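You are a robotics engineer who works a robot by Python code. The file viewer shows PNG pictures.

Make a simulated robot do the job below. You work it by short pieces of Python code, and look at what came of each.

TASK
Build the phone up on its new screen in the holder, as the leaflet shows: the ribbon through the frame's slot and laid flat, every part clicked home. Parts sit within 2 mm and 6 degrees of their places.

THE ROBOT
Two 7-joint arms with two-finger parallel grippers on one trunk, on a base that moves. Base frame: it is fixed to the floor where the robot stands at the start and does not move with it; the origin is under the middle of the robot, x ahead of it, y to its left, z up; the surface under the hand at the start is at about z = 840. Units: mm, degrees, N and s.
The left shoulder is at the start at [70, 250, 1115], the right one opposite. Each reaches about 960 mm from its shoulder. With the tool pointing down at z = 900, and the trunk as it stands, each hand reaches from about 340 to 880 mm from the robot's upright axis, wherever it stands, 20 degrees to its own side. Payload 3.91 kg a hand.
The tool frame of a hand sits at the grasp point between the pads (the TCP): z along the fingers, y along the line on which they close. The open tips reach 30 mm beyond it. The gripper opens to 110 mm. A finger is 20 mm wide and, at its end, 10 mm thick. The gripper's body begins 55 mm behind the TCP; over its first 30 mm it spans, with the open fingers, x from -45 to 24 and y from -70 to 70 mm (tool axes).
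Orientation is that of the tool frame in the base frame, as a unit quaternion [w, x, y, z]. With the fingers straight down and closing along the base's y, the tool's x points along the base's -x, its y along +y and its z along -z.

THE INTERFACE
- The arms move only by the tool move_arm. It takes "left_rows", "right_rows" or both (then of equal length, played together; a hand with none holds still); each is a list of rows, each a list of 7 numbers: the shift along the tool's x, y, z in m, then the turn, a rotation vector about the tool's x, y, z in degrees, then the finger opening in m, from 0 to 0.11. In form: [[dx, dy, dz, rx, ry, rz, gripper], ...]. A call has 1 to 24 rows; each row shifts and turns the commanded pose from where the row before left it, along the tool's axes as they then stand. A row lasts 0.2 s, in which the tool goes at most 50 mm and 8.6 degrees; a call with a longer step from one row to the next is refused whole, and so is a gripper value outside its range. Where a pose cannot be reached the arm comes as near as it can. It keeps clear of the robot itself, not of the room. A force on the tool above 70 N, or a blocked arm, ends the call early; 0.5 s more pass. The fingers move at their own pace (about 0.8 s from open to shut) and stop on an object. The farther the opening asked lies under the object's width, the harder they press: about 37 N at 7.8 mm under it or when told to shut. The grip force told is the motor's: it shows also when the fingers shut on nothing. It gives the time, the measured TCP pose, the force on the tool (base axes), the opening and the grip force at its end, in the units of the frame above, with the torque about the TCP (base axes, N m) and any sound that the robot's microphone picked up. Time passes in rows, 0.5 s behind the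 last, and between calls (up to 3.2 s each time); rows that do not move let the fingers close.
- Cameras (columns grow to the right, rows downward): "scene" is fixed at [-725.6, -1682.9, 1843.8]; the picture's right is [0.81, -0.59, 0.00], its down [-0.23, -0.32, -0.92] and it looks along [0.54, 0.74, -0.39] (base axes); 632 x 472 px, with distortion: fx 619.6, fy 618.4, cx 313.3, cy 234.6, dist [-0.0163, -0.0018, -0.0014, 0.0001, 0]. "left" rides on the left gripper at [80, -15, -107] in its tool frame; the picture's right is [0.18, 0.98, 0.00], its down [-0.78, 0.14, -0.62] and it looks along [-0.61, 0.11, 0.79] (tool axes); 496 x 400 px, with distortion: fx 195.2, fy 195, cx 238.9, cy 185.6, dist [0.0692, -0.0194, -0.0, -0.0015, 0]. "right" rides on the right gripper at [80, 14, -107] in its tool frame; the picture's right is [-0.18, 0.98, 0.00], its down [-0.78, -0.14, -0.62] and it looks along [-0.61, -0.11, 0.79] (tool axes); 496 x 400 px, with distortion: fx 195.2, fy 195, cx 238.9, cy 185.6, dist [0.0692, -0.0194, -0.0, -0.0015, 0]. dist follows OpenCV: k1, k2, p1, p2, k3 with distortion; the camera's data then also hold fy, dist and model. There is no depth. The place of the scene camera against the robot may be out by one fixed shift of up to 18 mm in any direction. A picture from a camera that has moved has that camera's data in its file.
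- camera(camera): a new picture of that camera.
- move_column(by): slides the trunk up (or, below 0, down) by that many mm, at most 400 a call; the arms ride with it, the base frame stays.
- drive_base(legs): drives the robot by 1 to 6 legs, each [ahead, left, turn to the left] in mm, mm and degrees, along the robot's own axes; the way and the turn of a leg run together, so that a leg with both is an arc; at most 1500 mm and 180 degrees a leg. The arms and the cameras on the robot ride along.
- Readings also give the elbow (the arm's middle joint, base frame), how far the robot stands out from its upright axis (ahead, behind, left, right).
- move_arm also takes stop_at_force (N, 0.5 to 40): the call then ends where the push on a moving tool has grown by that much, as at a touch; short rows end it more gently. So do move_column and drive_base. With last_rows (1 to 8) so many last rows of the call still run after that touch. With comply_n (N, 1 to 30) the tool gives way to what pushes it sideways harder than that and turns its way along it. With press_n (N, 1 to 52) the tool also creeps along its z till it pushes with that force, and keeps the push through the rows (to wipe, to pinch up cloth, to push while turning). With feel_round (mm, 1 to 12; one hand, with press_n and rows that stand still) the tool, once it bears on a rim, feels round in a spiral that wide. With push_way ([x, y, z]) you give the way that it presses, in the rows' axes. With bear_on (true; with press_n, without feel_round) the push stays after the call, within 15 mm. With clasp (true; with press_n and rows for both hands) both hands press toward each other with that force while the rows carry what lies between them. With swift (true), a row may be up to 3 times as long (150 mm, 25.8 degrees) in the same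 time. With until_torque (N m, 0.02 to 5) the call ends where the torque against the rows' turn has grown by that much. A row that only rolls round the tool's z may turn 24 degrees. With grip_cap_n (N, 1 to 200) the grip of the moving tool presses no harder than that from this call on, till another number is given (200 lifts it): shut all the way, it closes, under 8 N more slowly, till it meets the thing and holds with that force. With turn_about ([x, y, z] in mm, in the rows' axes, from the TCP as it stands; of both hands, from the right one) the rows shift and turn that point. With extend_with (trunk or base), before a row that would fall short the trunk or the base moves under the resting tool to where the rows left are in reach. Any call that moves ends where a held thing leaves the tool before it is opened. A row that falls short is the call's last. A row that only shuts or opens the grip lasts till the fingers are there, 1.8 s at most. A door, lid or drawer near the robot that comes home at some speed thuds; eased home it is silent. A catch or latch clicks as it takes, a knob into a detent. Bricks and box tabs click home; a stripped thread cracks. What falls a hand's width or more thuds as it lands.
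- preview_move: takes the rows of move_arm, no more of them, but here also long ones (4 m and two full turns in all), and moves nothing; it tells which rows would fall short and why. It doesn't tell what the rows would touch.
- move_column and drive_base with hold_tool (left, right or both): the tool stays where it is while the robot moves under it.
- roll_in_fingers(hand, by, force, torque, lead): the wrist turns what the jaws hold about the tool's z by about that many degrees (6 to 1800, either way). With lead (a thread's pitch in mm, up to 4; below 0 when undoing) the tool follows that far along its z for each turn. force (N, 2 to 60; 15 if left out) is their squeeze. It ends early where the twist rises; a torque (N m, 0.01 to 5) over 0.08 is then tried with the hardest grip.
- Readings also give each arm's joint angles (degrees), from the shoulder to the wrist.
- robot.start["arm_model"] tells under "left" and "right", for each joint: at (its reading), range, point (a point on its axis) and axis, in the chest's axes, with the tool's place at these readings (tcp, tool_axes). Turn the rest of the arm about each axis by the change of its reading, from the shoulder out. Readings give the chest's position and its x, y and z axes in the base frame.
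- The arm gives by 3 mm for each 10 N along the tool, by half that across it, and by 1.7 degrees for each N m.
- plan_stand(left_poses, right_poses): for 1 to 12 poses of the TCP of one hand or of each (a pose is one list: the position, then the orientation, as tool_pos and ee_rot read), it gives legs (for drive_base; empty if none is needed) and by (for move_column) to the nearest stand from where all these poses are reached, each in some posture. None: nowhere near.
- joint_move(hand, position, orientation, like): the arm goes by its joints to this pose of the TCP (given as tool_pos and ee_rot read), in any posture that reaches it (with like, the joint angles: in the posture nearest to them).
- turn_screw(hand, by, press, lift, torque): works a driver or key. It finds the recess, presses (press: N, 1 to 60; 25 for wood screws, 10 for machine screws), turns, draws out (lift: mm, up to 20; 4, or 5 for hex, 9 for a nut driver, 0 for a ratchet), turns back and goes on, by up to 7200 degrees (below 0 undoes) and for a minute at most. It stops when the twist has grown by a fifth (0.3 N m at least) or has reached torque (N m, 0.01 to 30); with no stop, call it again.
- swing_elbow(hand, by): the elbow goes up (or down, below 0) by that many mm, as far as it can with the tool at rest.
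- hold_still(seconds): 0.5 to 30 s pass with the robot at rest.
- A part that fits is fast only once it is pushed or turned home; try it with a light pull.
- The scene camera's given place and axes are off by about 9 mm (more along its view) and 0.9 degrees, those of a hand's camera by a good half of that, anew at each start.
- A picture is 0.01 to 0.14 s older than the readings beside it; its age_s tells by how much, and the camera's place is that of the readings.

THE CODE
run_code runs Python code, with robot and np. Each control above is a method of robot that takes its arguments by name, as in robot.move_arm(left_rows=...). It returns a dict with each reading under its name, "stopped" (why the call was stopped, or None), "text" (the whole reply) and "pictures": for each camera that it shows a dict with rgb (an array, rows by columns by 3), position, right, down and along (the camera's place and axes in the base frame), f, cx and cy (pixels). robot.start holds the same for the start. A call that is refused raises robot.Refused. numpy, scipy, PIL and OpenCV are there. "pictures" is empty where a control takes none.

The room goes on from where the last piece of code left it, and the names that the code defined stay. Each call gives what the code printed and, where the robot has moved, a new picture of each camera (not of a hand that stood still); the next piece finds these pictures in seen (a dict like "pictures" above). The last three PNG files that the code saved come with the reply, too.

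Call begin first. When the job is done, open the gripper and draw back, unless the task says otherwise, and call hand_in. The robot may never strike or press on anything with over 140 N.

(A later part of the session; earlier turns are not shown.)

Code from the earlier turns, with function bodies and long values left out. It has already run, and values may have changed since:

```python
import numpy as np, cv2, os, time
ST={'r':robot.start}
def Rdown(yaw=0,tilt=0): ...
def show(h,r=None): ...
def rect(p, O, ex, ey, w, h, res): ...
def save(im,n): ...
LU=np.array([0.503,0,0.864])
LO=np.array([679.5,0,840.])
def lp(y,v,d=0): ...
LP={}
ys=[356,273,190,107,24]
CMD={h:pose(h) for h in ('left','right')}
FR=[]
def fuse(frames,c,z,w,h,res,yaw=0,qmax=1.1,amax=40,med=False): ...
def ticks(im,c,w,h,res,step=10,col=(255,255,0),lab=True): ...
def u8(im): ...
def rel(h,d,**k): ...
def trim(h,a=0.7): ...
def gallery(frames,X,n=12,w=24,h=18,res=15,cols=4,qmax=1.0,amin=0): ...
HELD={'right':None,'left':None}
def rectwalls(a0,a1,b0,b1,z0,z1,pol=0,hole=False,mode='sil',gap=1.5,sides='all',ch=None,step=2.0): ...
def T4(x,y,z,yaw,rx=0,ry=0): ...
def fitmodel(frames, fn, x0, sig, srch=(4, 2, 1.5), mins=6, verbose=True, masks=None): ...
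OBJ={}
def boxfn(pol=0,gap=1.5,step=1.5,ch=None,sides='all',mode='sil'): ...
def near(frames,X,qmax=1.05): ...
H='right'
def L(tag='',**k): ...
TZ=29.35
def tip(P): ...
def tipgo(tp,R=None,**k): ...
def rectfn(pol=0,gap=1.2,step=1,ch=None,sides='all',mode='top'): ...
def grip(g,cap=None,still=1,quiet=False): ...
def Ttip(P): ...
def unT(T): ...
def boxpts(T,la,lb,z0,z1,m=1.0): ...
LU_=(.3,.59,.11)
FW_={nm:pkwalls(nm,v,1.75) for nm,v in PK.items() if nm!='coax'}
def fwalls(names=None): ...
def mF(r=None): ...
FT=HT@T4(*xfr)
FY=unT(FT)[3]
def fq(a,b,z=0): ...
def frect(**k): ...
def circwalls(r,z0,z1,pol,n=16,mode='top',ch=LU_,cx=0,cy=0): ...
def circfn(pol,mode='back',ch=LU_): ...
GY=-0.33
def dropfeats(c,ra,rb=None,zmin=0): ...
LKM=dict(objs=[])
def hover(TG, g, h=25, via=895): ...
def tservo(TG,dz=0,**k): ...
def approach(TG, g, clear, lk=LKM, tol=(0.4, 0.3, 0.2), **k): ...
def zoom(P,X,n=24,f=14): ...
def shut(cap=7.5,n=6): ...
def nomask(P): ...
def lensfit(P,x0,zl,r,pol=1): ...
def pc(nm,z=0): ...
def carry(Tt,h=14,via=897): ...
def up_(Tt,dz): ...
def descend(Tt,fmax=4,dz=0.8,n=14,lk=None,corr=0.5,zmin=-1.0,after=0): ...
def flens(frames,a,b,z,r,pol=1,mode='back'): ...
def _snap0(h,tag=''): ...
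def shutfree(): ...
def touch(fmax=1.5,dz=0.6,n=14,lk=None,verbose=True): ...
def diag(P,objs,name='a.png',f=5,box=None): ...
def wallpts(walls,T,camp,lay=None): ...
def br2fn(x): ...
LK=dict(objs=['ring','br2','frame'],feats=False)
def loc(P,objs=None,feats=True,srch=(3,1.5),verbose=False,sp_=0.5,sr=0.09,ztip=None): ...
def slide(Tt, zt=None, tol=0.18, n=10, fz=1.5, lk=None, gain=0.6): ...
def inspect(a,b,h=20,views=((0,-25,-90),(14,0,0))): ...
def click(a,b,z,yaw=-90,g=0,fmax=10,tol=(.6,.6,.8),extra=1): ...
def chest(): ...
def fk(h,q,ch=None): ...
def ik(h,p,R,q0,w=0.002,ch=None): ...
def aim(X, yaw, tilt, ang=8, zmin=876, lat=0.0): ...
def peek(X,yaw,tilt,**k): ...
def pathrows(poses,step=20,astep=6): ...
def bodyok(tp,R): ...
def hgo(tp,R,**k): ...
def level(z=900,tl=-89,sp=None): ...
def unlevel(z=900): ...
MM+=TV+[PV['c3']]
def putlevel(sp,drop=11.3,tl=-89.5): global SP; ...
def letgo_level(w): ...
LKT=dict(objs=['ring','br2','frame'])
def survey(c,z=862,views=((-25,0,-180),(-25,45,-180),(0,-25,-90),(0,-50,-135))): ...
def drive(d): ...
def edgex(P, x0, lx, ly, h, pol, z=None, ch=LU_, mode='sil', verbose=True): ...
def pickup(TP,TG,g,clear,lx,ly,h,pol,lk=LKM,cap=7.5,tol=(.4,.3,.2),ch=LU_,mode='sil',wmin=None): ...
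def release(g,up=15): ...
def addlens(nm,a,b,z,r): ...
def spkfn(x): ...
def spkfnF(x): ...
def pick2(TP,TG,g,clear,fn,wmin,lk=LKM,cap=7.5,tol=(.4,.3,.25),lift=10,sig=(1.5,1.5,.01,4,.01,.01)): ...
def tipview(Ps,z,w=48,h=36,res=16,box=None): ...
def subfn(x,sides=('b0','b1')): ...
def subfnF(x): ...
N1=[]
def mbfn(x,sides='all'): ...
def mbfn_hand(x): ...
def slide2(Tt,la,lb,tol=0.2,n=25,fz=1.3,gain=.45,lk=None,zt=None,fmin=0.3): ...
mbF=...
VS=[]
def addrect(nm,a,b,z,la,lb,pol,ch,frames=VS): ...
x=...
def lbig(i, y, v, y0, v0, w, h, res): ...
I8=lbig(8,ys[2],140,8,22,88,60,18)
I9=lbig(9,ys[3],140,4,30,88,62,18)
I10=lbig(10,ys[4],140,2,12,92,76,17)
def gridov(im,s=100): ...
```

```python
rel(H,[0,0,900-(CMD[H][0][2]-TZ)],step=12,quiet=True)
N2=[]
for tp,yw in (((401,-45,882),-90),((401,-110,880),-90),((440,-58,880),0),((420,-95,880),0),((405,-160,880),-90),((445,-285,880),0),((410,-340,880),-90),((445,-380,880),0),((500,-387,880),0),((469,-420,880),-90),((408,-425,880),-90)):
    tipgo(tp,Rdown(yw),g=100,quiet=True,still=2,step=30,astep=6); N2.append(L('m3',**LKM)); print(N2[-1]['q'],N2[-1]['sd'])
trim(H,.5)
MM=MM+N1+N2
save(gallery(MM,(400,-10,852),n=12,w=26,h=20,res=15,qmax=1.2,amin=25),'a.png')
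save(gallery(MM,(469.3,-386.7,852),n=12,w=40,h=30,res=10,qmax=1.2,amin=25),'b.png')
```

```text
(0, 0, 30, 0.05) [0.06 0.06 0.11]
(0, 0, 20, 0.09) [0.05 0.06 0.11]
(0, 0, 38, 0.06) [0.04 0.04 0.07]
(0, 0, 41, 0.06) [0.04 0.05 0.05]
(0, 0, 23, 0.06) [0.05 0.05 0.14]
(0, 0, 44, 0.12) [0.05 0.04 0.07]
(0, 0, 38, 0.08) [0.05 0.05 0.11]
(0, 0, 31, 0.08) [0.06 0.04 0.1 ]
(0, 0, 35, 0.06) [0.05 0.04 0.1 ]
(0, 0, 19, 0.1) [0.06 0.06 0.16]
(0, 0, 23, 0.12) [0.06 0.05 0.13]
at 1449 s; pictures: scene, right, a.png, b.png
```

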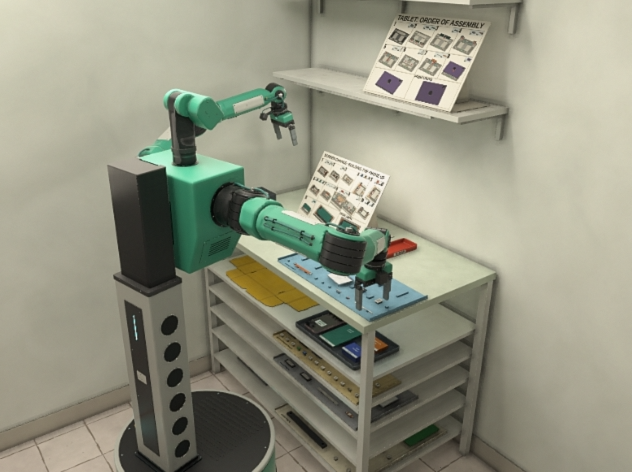

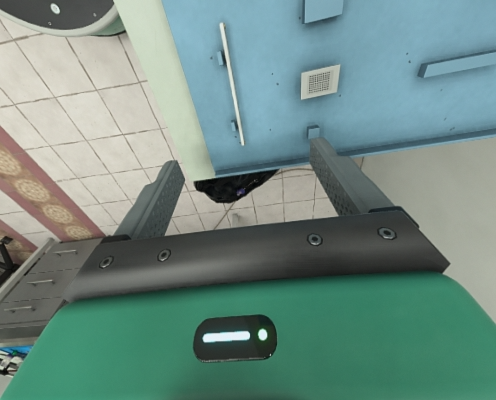

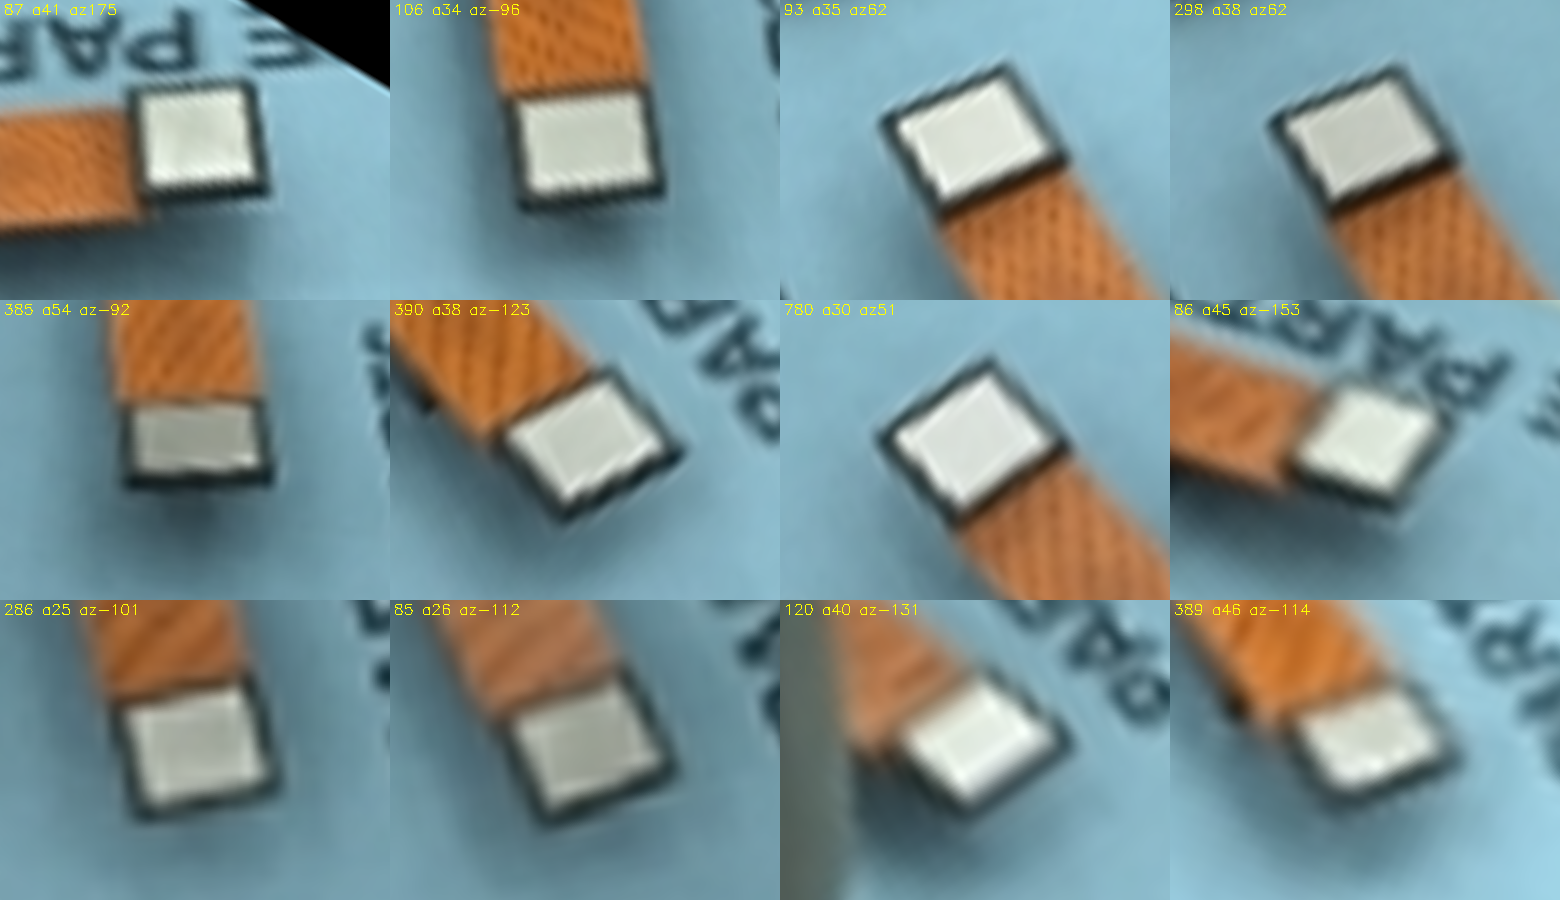

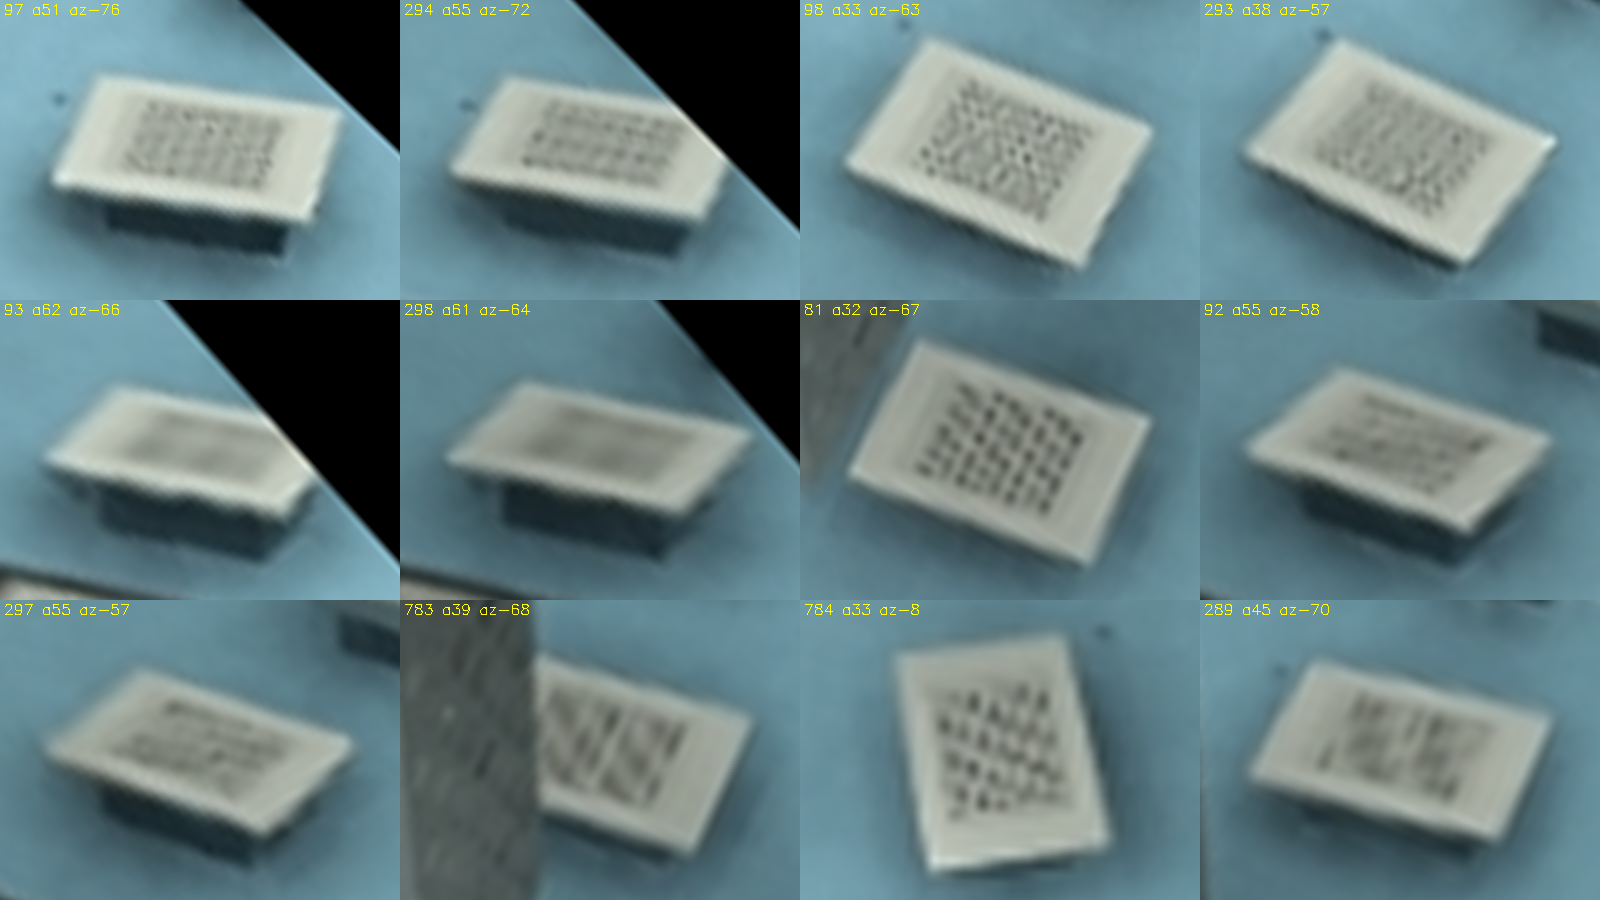

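```python
OR=(1,0,-1)
def nr(X,q=1.15): return near(MM,X,q)
fs=list({id(p):p for X in ((401,-30,851),(401,-60,851),(401,-90,851)) for p in nr(X)}.values())
print('strip'); xf=fitmodel(fs,rectfn(pol=-1,ch=OR,sides=('a0','a1'),gap=2),[400.7,-57.8,851.3,0.8,10,86],[2,0,2,3,1,0],srch=(3,1.5),mins=4)
print('silver'); p1=fitmodel(nr((400,-10,852)),rectfn(pol=-1,ch=LU_,gap=1,step=.6),[400,-10,853,0.8,8,7],[2,2,2,0,1,1],srch=(2,1.5),mins=4)
p2=fitmodel(nr((401.3,-105.7,852)),rectfn(pol=-1,ch=LU_,gap=1,step=.6),[401.3,-105.7,853,0.8,8,7],[2,2,2,0,1,1],srch=(2,1.5),mins=4)
print('plug'); q1=fitmodel(nr((400,-10,852)),boxfn(pol=1,ch=LU_,gap=1,step=.6),[400,-10,852,0.8,10,9,1],[2,2,2,0,1,1,1],srch=(1.5,1.2),mins=4)
q2=fitmodel(nr((401.3,-105.7,852)),boxfn(pol=1,ch=LU_,gap=1,step=.6),[401.3,-105.7,852,0.8,10,9,1],[2,2,2,0,1,1,1],srch=(1.5,1.2),mins=4)
print('shield'); xsh=fitmodel(nr((469.3,-386.7,852)),boxfn(pol=-1,ch=(1,0,0),gap=1.5,step=1),[469.3,-386.7,851.2,0,26,18,1.5],[2,2,2,3,1,1,1],srch=(2,1.5),mins=4)
fs=list({id(p):p for X in ((406,-350,846),(406,-385,846),(406,-420,846)) for p in nr(X)}.values())
print('coax'); xcx=fitmodel(fs,boxfn(pol=-1,ch=(1,0,0),gap=.8,step=1),[406.6,-385.4,844.5,0.4,3,86,3.4],[2,2,2,3,1,1,1],srch=(2,1.5),mins=4)
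print('red'); xrk=fitmodel(nr((406.3,-307.9,846)),boxfn(pol=-1,ch=(1,-1,0),gap=.8,step=.6),[406.3,-307.9,844.5,0,4,12,3.5],[2,2,2,8,1,1,1],srch=(2,1.5),mins=4)
save(np.vstack([gallery(MM,(406.6,-344,846),n=4,w=20,h=15,res=20,qmax=1.2,amin=20),gallery(MM,(407,-427,846),n=4,w=20,h=15,res=20,qmax=1.2,amin=20),gallery(MM,(406.3,-307.9,846),n=4,w=20,h=15,res=20,qmax=1.2,amin=20)]),'a.png')
save(ticks(u8(fuse(MM,(415,-385),845,190,80,8)),(415,-385),190,80,8),'b.png')
```

```text
strip
fit [400.63 -57.8  851.18   0.71  10.1   86.  ] sd [0.01 0.   0.02 0.01 0.01 0.  ] n 3142 med 0.06
silver
fit [399.97  -9.86 853.12   0.8    7.91   6.91] sd [0.02 0.02 0.03 0.   0.04 0.03] n 570 med 0.07
fit [ 401.15 -105.64  853.28    0.8     7.92    6.91] sd [0.02 0.02 0.03 0.   0.03 0.03] n 680 med 0.08
plug
fit [400.04  -9.91 852.21   0.8   10.23   9.2    1.19] sd [0.02 0.02 0.06 0.   0.04 0.05 0.1 ] n 793 med 0.12
fit [ 401.22 -105.68  852.35    0.8    10.24    9.18    1.15] sd [0.02 0.01 0.06 0.   0.04 0.04 0.09] n 921 med 0.11
shield
fit [ 469.27 -386.6   852.45    0.61   25.79   17.76    0.25] sd [0.02 0.02 0.08 0.09 0.04 0.04 0.12] n 1074 med 0.07
coax
fit [ 406.59 -385.2   847.27    0.39    2.58   85.44   -0.16] sd [0.01 0.04 0.04 0.01 0.02 0.08 0.07] n 3343 med 0.11
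red
fit [ 406.29 -307.79  846.73    0.4     3.89   12.02    0.54] sd [0.01 0.03 0.1  0.21 0.03 0.07 0.15] n 792 med 0.11
at 1449 s; pictures: a.png, b.png
```

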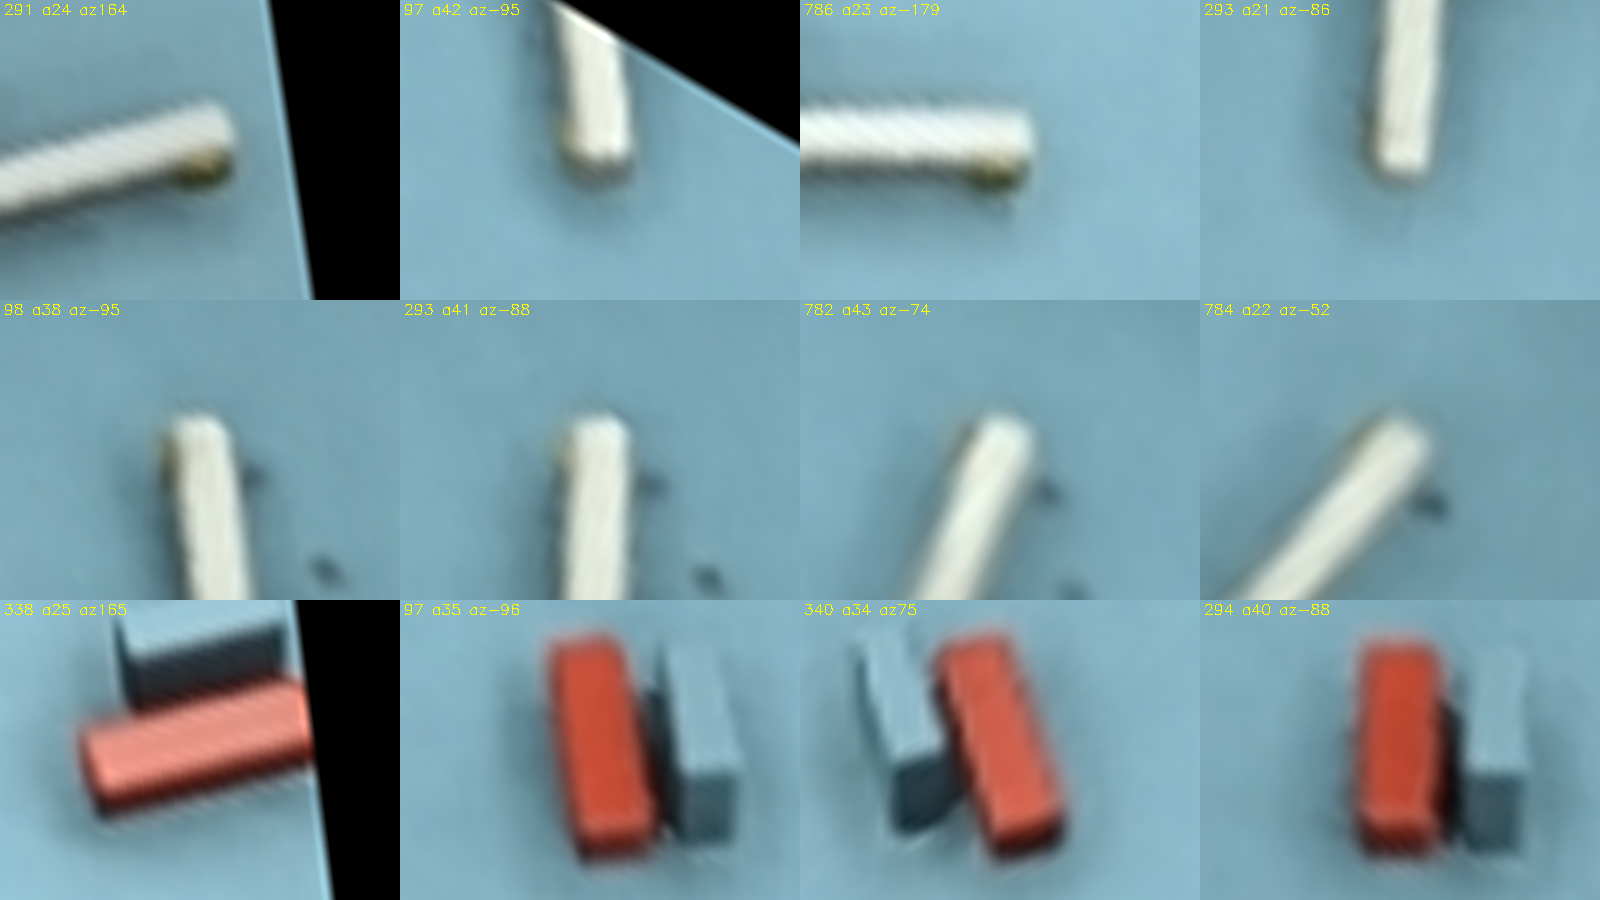

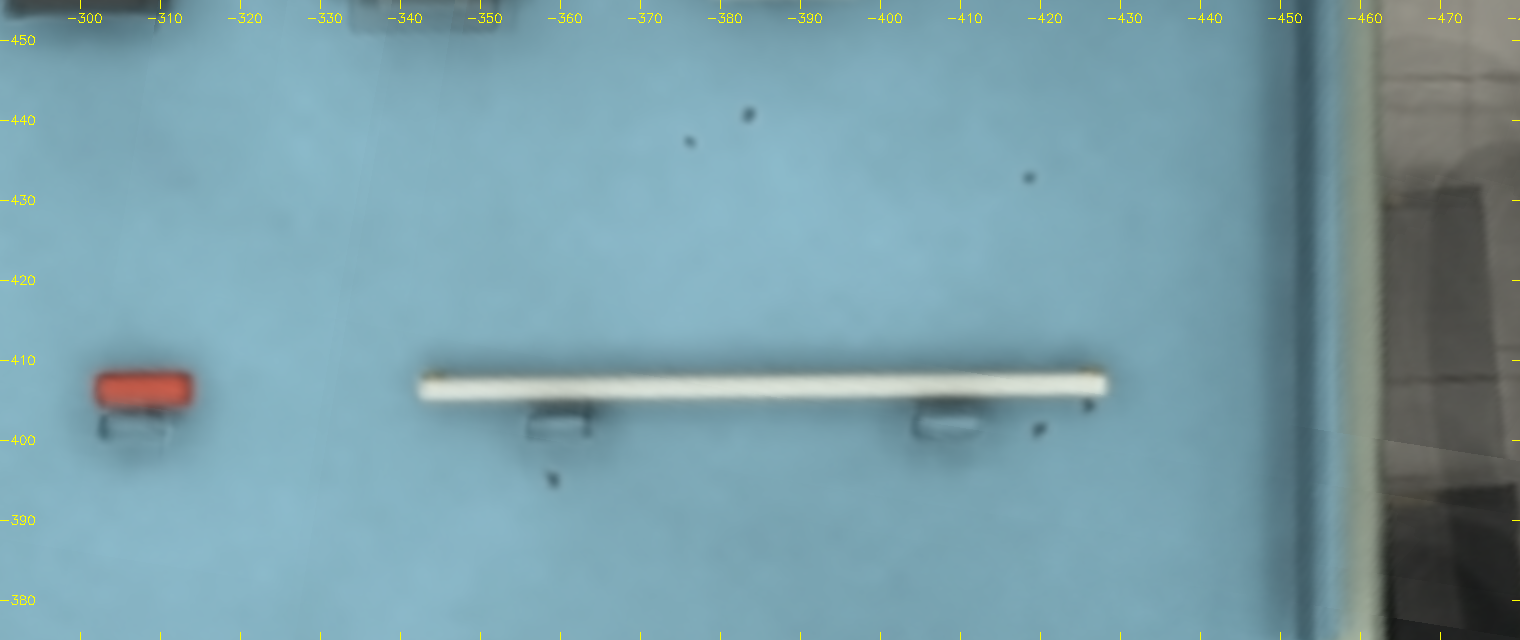

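```python
print(LKT)
for Pp in FR[455:512]:
    print(Pp['id'],Pp['tag'],np.round(tip(Pp),1),np.round(Pp['R'][:,2],2),end=' | ')
```

```text
{'objs': ['ring', 'br2', 'frame']}
455 lev [398.7 149.4 851.2] [ 1. -0. -0.] | 456 lev [400.2 149.4 850.9] [ 1. -0. -0.] | 457 lev [396.3 150.6 869.8] [ 1. -0. -0.] | 458 tab [370.9 149.3 876.1] [ 0.  0. -1.] | 459 tab [372.5 194.  876. ] [-0.  0. -1.] | 460 tab [397.1 124.3 875.5] [ 0.  0. -1.] | 461 tab [397.2  99.3 875.6] [-0. -0. -1.] | 462 tab [419.4 101.  875.6] [ 0. -0. -1.] | 463 tab [419.7 150.7 876.1] [-0. -0. -1.] | 464 tab [397.9  74.7 876.9] [ 0.  0. -1.] | 465 tab [397.  124.4 875.7] [ 0. -0. -1.] | 466 servo [399.1 101.7 851.4] [-0.  0. -1.] | 467 servo [399.2 101.6 848.4] [-0.  0. -1.] | 468 servo [400.2 101.6 843.6] [-0.  0. -1.] | 469 servo [399.4 101.4 842.7] [-0.  0. -1.] | 470 servo [399.2 101.4 842. ] [-0.  0. -1.] | 471 servo [399.3 101.4 841.7] [-0.  0. -1.] | 472 servo [400.5 100.8 842.1] [-0.  0. -1.] | 473 servo [399.7 101.7 842.4] [ 0.  0. -1.] | 474 servo [399.6 101.8 842.4] [ 0.  0. -1.] | 475 servo [399.2 100.9 841.6] [-0.  0. -1.] | 476 servo [400.6 101.8 842.1] [-0.  0. -1.] | 477 servo [400.1 101.5 842.3] [-0.  0. -1.] | 478 servo [399.4 101.3 842. ] [-0.  0. -1.] | 479  [399.1 101.9 841.9] [-0. -0. -1.] | 480  [399.4 100.8 841.5] [-0. -0. -1.] | 481  [399.2 101.5 850.4] [-0. -0. -1.] | 482 servo [481.6 271.5 868.1] [-0.  0. -1.] | 483 servo [481.8 271.5 866.2] [-0.  0. -1.] | 484 servo [480.6 272.  865.1] [-0.  0. -1.] | 485 servo [480.7 272.  865. ] [-0.  0. -1.] | 486 servo [481.9 271.8 864.5] [-0.  0. -1.] | 487 servo [482.  272.1 864.4] [-0.  0. -1.] | 488 servo [481.1 272.2 864.9] [-0.  0. -1.] | 489 servo [481.6 271.9 861.3] [-0.  0. -1.] | 490 servo [481.6 272.2 861. ] [-0.  0. -1.] | 491 servo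 [481.1 272.  860.3] [-0.  0. -1.] | 492 servo [481.2 272.3 860.2] [-0.  0. -1.] | 493 servo [481.2 272.4 860.2] [-0.  0. -1.] | 494 servo [481.4 272.7 860. ] [-0.  0. -1.] | 495 servo [481.4 272.7 860. ] [-0.  0. -1.] | 496 servo [481.4 272.3 860.2] [-0.  0. -1.] | 497  [481.4 272.3 860.2] [-0.  0. -1.] | 498  [481.3 271.4 859.2] [-0.  0. -1.] | 499  [481.9 272.  858.8] [-0.  0. -1.] | 500  [481.5 272.2 857.8] [-0.  0. -1.] | 501  [481.7 272.3 857.8] [-0.  0. -1.] | 502 insp [489.2 250.7 877.3] [-0. -0. -1.] | 503 insp [492.4 279.2 876. ] [-0. -0. -1.] | 504 servo [482.1 270.4 865.6] [ 0.  0. -1.] | 505 servo [482.2 270.2 863.4] [ 0. -0. -1.] | 506  [481.9 270.4 862.3] [-0. -0. -1.] | 507  [481.9 270.8 861.1] [ 0. -0. -1.] | 508  [481.4 270.5 860.4] [-0.  0. -1.] | 509  [481.3 270.6 860.5] [-0.  0. -1.] | 510 servo [395.8 149.2 850.4] [ 0. -0. -1.] | 511 servo [396.  149.3 848.3] [ 0. -0. -1.] |
at 1449 s; pictures: none, as the robot has not moved
```

```python
TP=T4(406.6,-385.2,844.2,0.39); TG=TP@T4(7.5,0,1.0,-180)
dropfeats((406.6,-385.2),2.5,45,845.3)
hover(TG,93,20); P=L(**LKM); print(P['q'],P['sd'],tip(P))
save(tipview([P],-17,w=120,h=50,res=12),'a.png')
```

```text
(0, 0, 34, 0.08) [0.04 0.04 0.12] [ 412.61 -385.4   864.85]
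at 1455 s; pictures: scene, right, a.png
```

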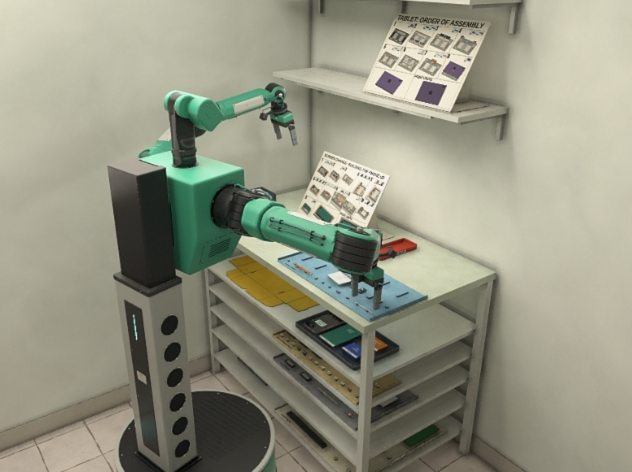

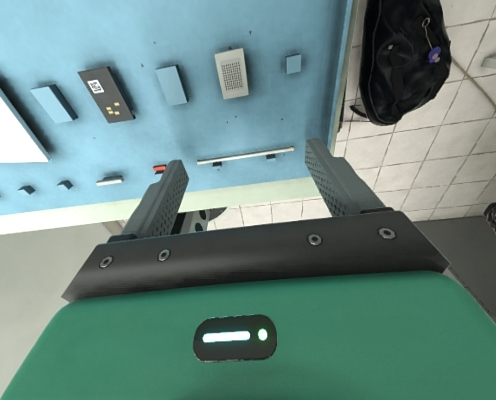

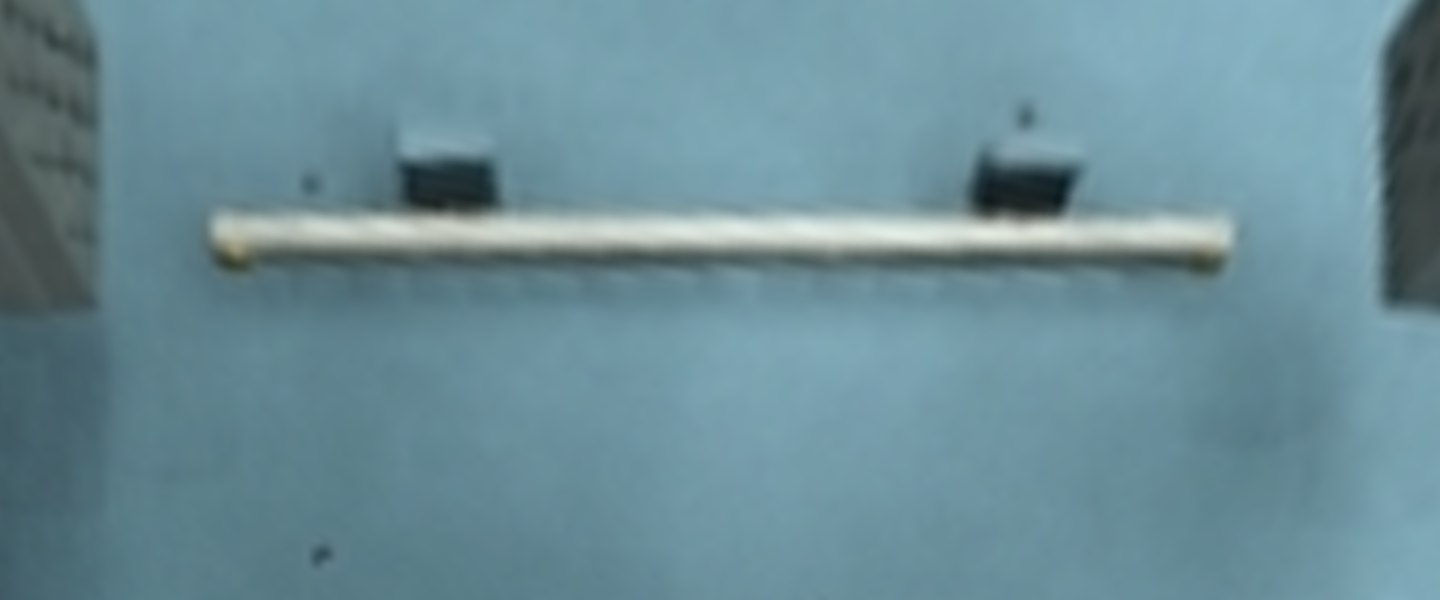

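```python
P=approach(TG,92,3,lk=LKM,tol=(.35,.4,.3)); P0=P
grip(88.5,still=6); P=L(**LKM); print(unT(np.linalg.inv(Ttip(P))@TP))
shut(7.5); P=L(**LKM); xh=unT(np.linalg.inv(Ttip(P))@TP); print('shut',xh); P1=P
rel(H,[0,0,14],low=True,step=1.5,quiet=True); P=L(**LKM); print(ST['r'][H+'_gripper_width'])
save(np.vstack([tipview([Pp],2.2,w=110,h=34,res=13) for Pp in (P0,P1,P)]),'a.png')
```

```text
servo n 1 err [ 0.17 -0.1  -0.29 -0.07 -0.04  0.03] (0, 0, 36, 0.09) F [0.0, 0.1, -0.6]
grip w 88.3 gf 0.1 F [-0.4, 0.6, 0.7]
[   7.82   -0.56   -1.28 -179.96   -0.     -0.08]
shut w 85.5 gf 8.4 F [-0.14  0.3   0.05]
shut [   7.7     0.14   -0.96 -179.95    0.23    0.14]
85.5
at 1463 s; pictures: scene, right, a.png
```

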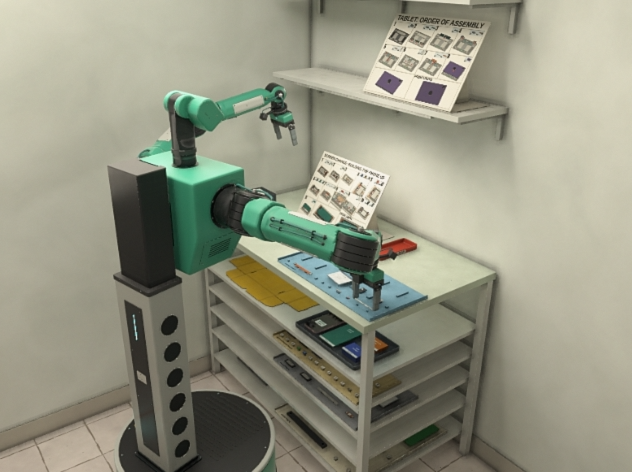

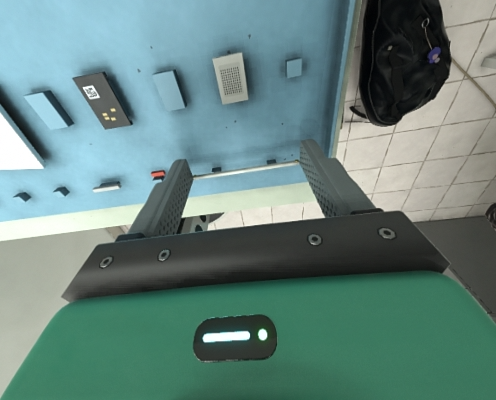

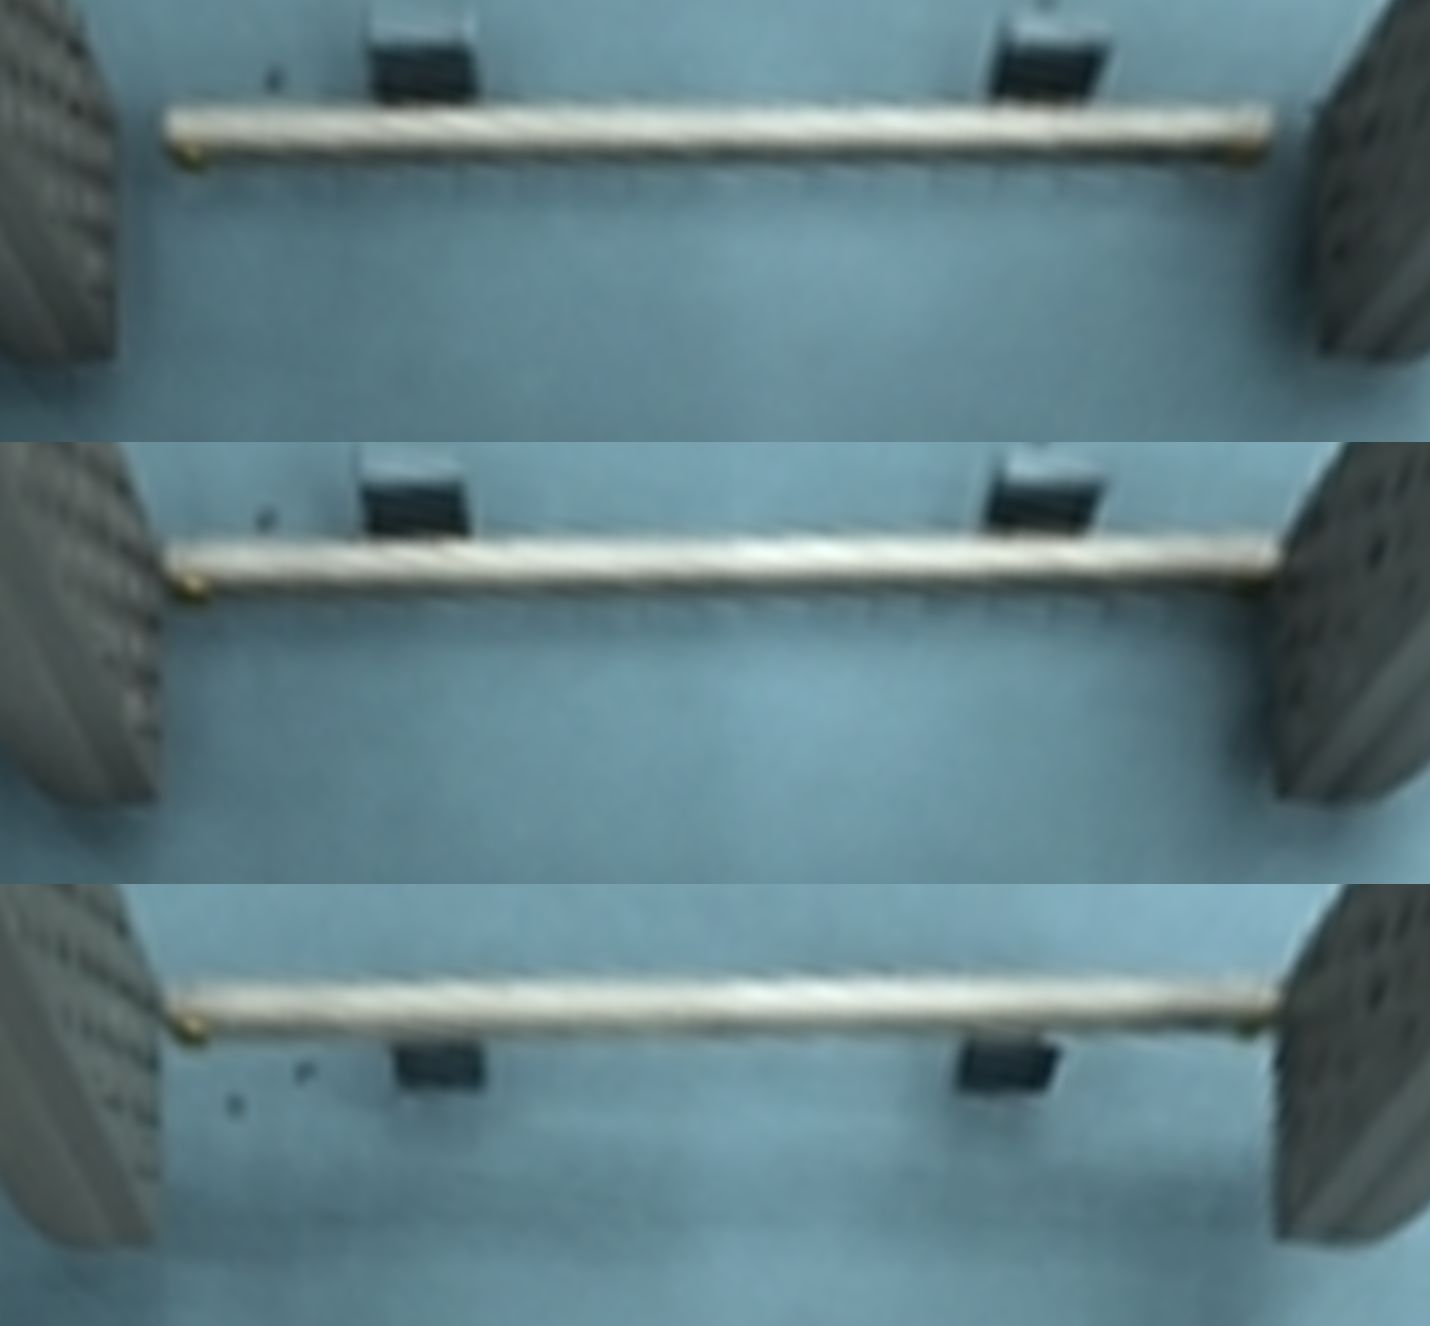

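```python
print(LO,LU)
HELD[H]=[boxpts(T4(7.7,GY,-1,0),3.5,86,0,3.5)]
rel(H,[0,0,60],step=10,quiet=True)
tipgo((570,-120,930),Rdown(-180),quiet=True,step=25); trim(H,.6); show(H)
```

```text
[679.5   0.  840. ] [0.5  0.   0.86]
right p [ 568.5 -119.6  961.1] ypr [179.66   0.23  -0.23] F [-0.6, 0.4, -1.3] w 85.5 gf 7.9 stop None
at 1468 s; pictures: scene, right
```

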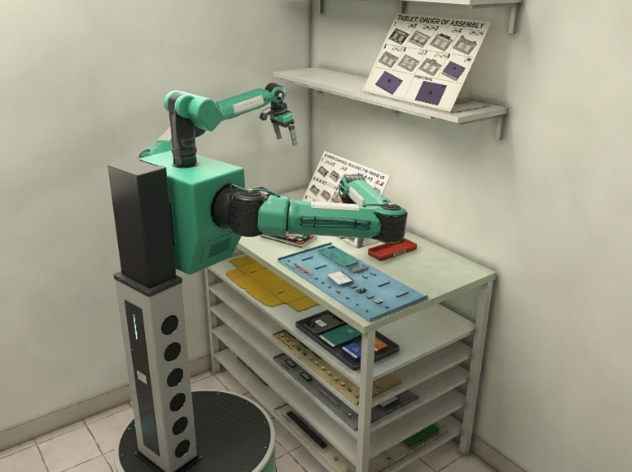

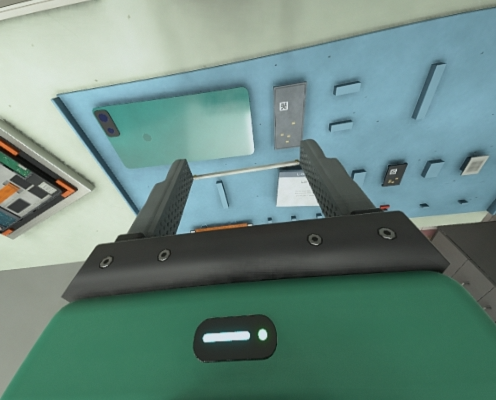

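```python
tipgo((595,-120,930),Rdown(-180),quiet=True,step=25)
drive(-200)
P=putlevel((400,148),drop=10.2)
save(zoom(P,tip(P),n=80,f=6)[::-1,::-1],'a.png')
```

```text
[-229.0, -50.5, 14.2] [78.3, 455.0, 1284.6] [492.4, 421.8, 1176.9] None
right p [ 402.9 -166.   956.6] ypr [-179.66   -0.23   -0.12] F [0.2, 0.1, 0.2] w 85.5 gf 7.9 stop None
[ 0.17  0.06 -0.41] [83.1, -12.1, -139.4, 81.4, -164.4, 103.5, 140.4] [-0.08  0.57 -0.08]
tip [401.35 147.9  850.35] F [1.33 0.84 3.88] M [0.02, -0.03, -0.03] 6
at 1493 s; pictures: scene, right, left, a.png
```

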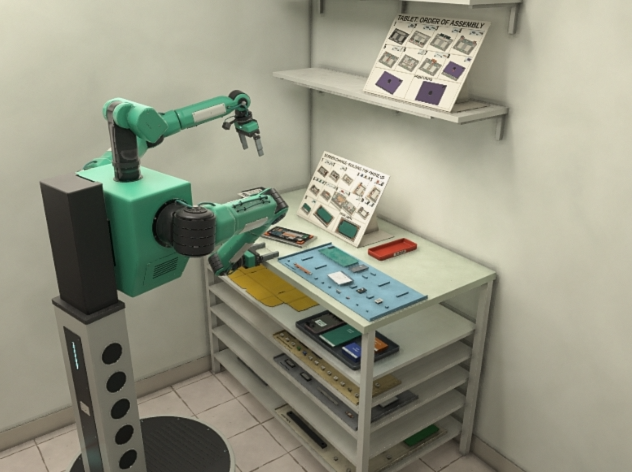

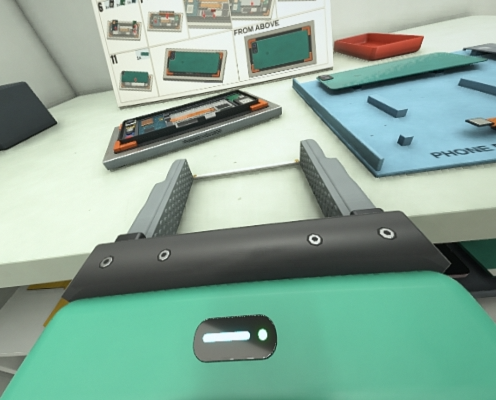

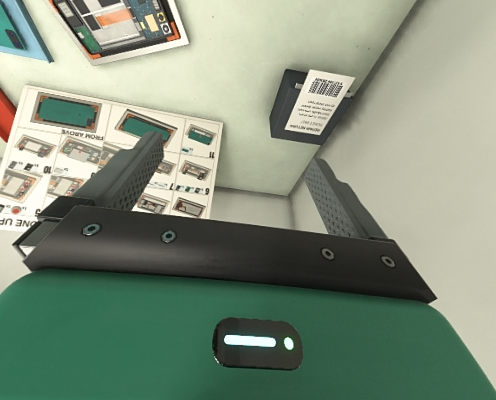

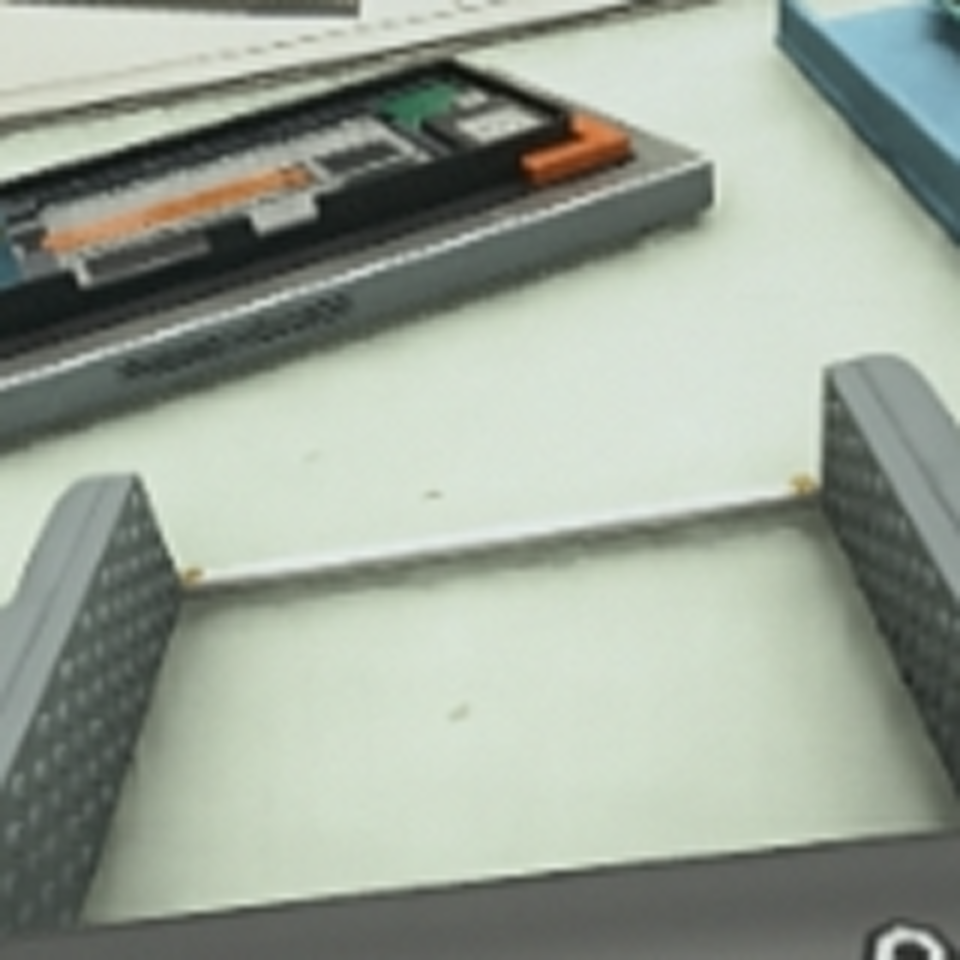

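```python
rel(H,[0,0,.4],low=True,quiet=True,still=3); print(mF())
im=letgo_level(93); HELD[H]=None
VC=survey((399,148))
save(gallery(VC,(399,148,842),n=4,w=110,h=110,res=3.6,qmax=1.3),'a.png')
save(ticks(u8(fuse(VC,(399,148),843,110,30,14)),(399,148),110,30,14),'b.png')
```

```text
[1.12 1.62 3.88]
[(56, 0.19, 24, 0.04), (58, 0.17, 8, 0.05), (193, 0.13, 6, 0.22), (0, 0, 10, 0.1)]
at 1513 s; pictures: scene, right, a.png, b.png
```

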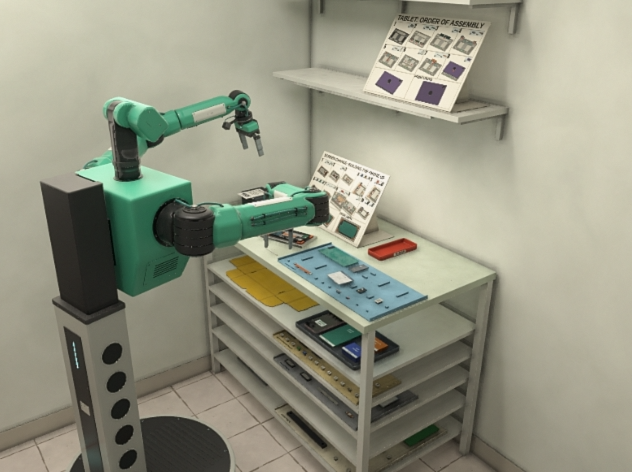

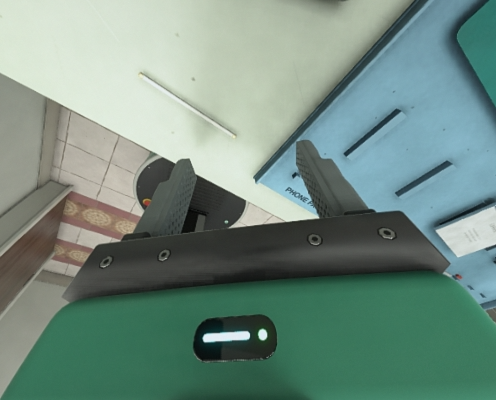

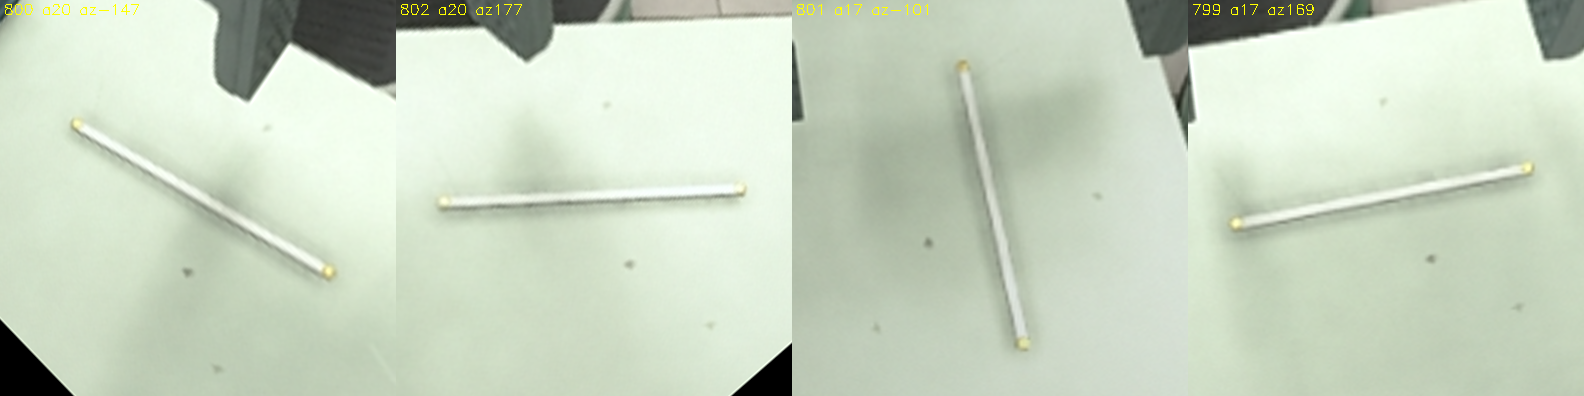

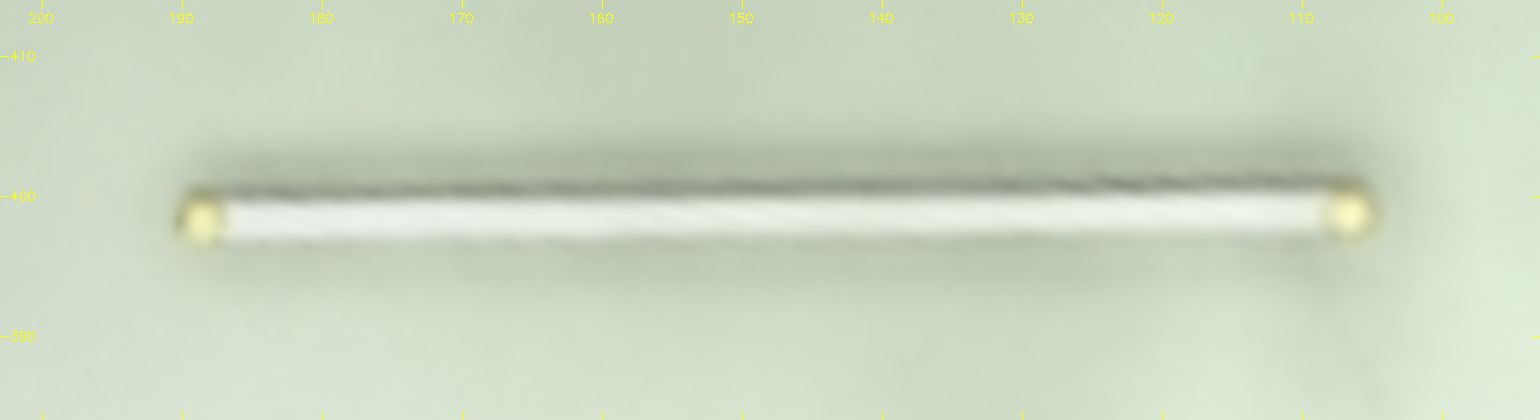

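```python
TP=T4(406.29,-307.79,844.1,0.4); TG=TP@T4(7.0,0,1.0,-180)
dropfeats((406.3,-307.8),2.6,8,845.3)
rel(H,[0,0,30],step=10,quiet=True); tipgo((420,-100,910),Rdown(-180),g=18,quiet=True,step=30,astep=5)
hover(TG,18,20); P=L(**LKM); print(P['q'],P['sd'],tip(P))
P=approach(TG,18,3,lk=LKM,tol=(.35,.4,.3)); P0=P
grip(14.5,still=6); P=L(**LKM); print(unT(np.linalg.inv(Ttip(P))@TP))
shut(7.5); P=L(**LKM); xh=unT(np.linalg.inv(Ttip(P))@TP); print('shut',xh); P1=P
rel(H,[0,0,14],low=True,step=1.5,quiet=True); P=L(**LKM); print(ST['r'][H+'_gripper_width'])
save(tipview([P0,P1,P],2.2,w=30,h=34,res=17),'a.png')
```

```text
(0, 0, 40, 0.11) [0.02 0.03 0.07] [ 413.05 -307.22  864.95]
  servo n 7 err [-0.24  0.17  0.03 -0.01 -0.21  0.17] (0, 0, 32, 0.09) F [0.0, 0.0, -0.7]
grip w 16.3 gf 0.2 F [-0.3, -0.2, -0.7]
[   6.81   -0.26   -0.72 -179.85    0.08    0.14]
shut w 11.1 gf 17.5 F [0.19 0.21 0.17]
shut [   6.47   -0.09   -1.14 -179.86   -0.03   -0.06]
11.1
at 1534 s; pictures: scene, right, a.png
```

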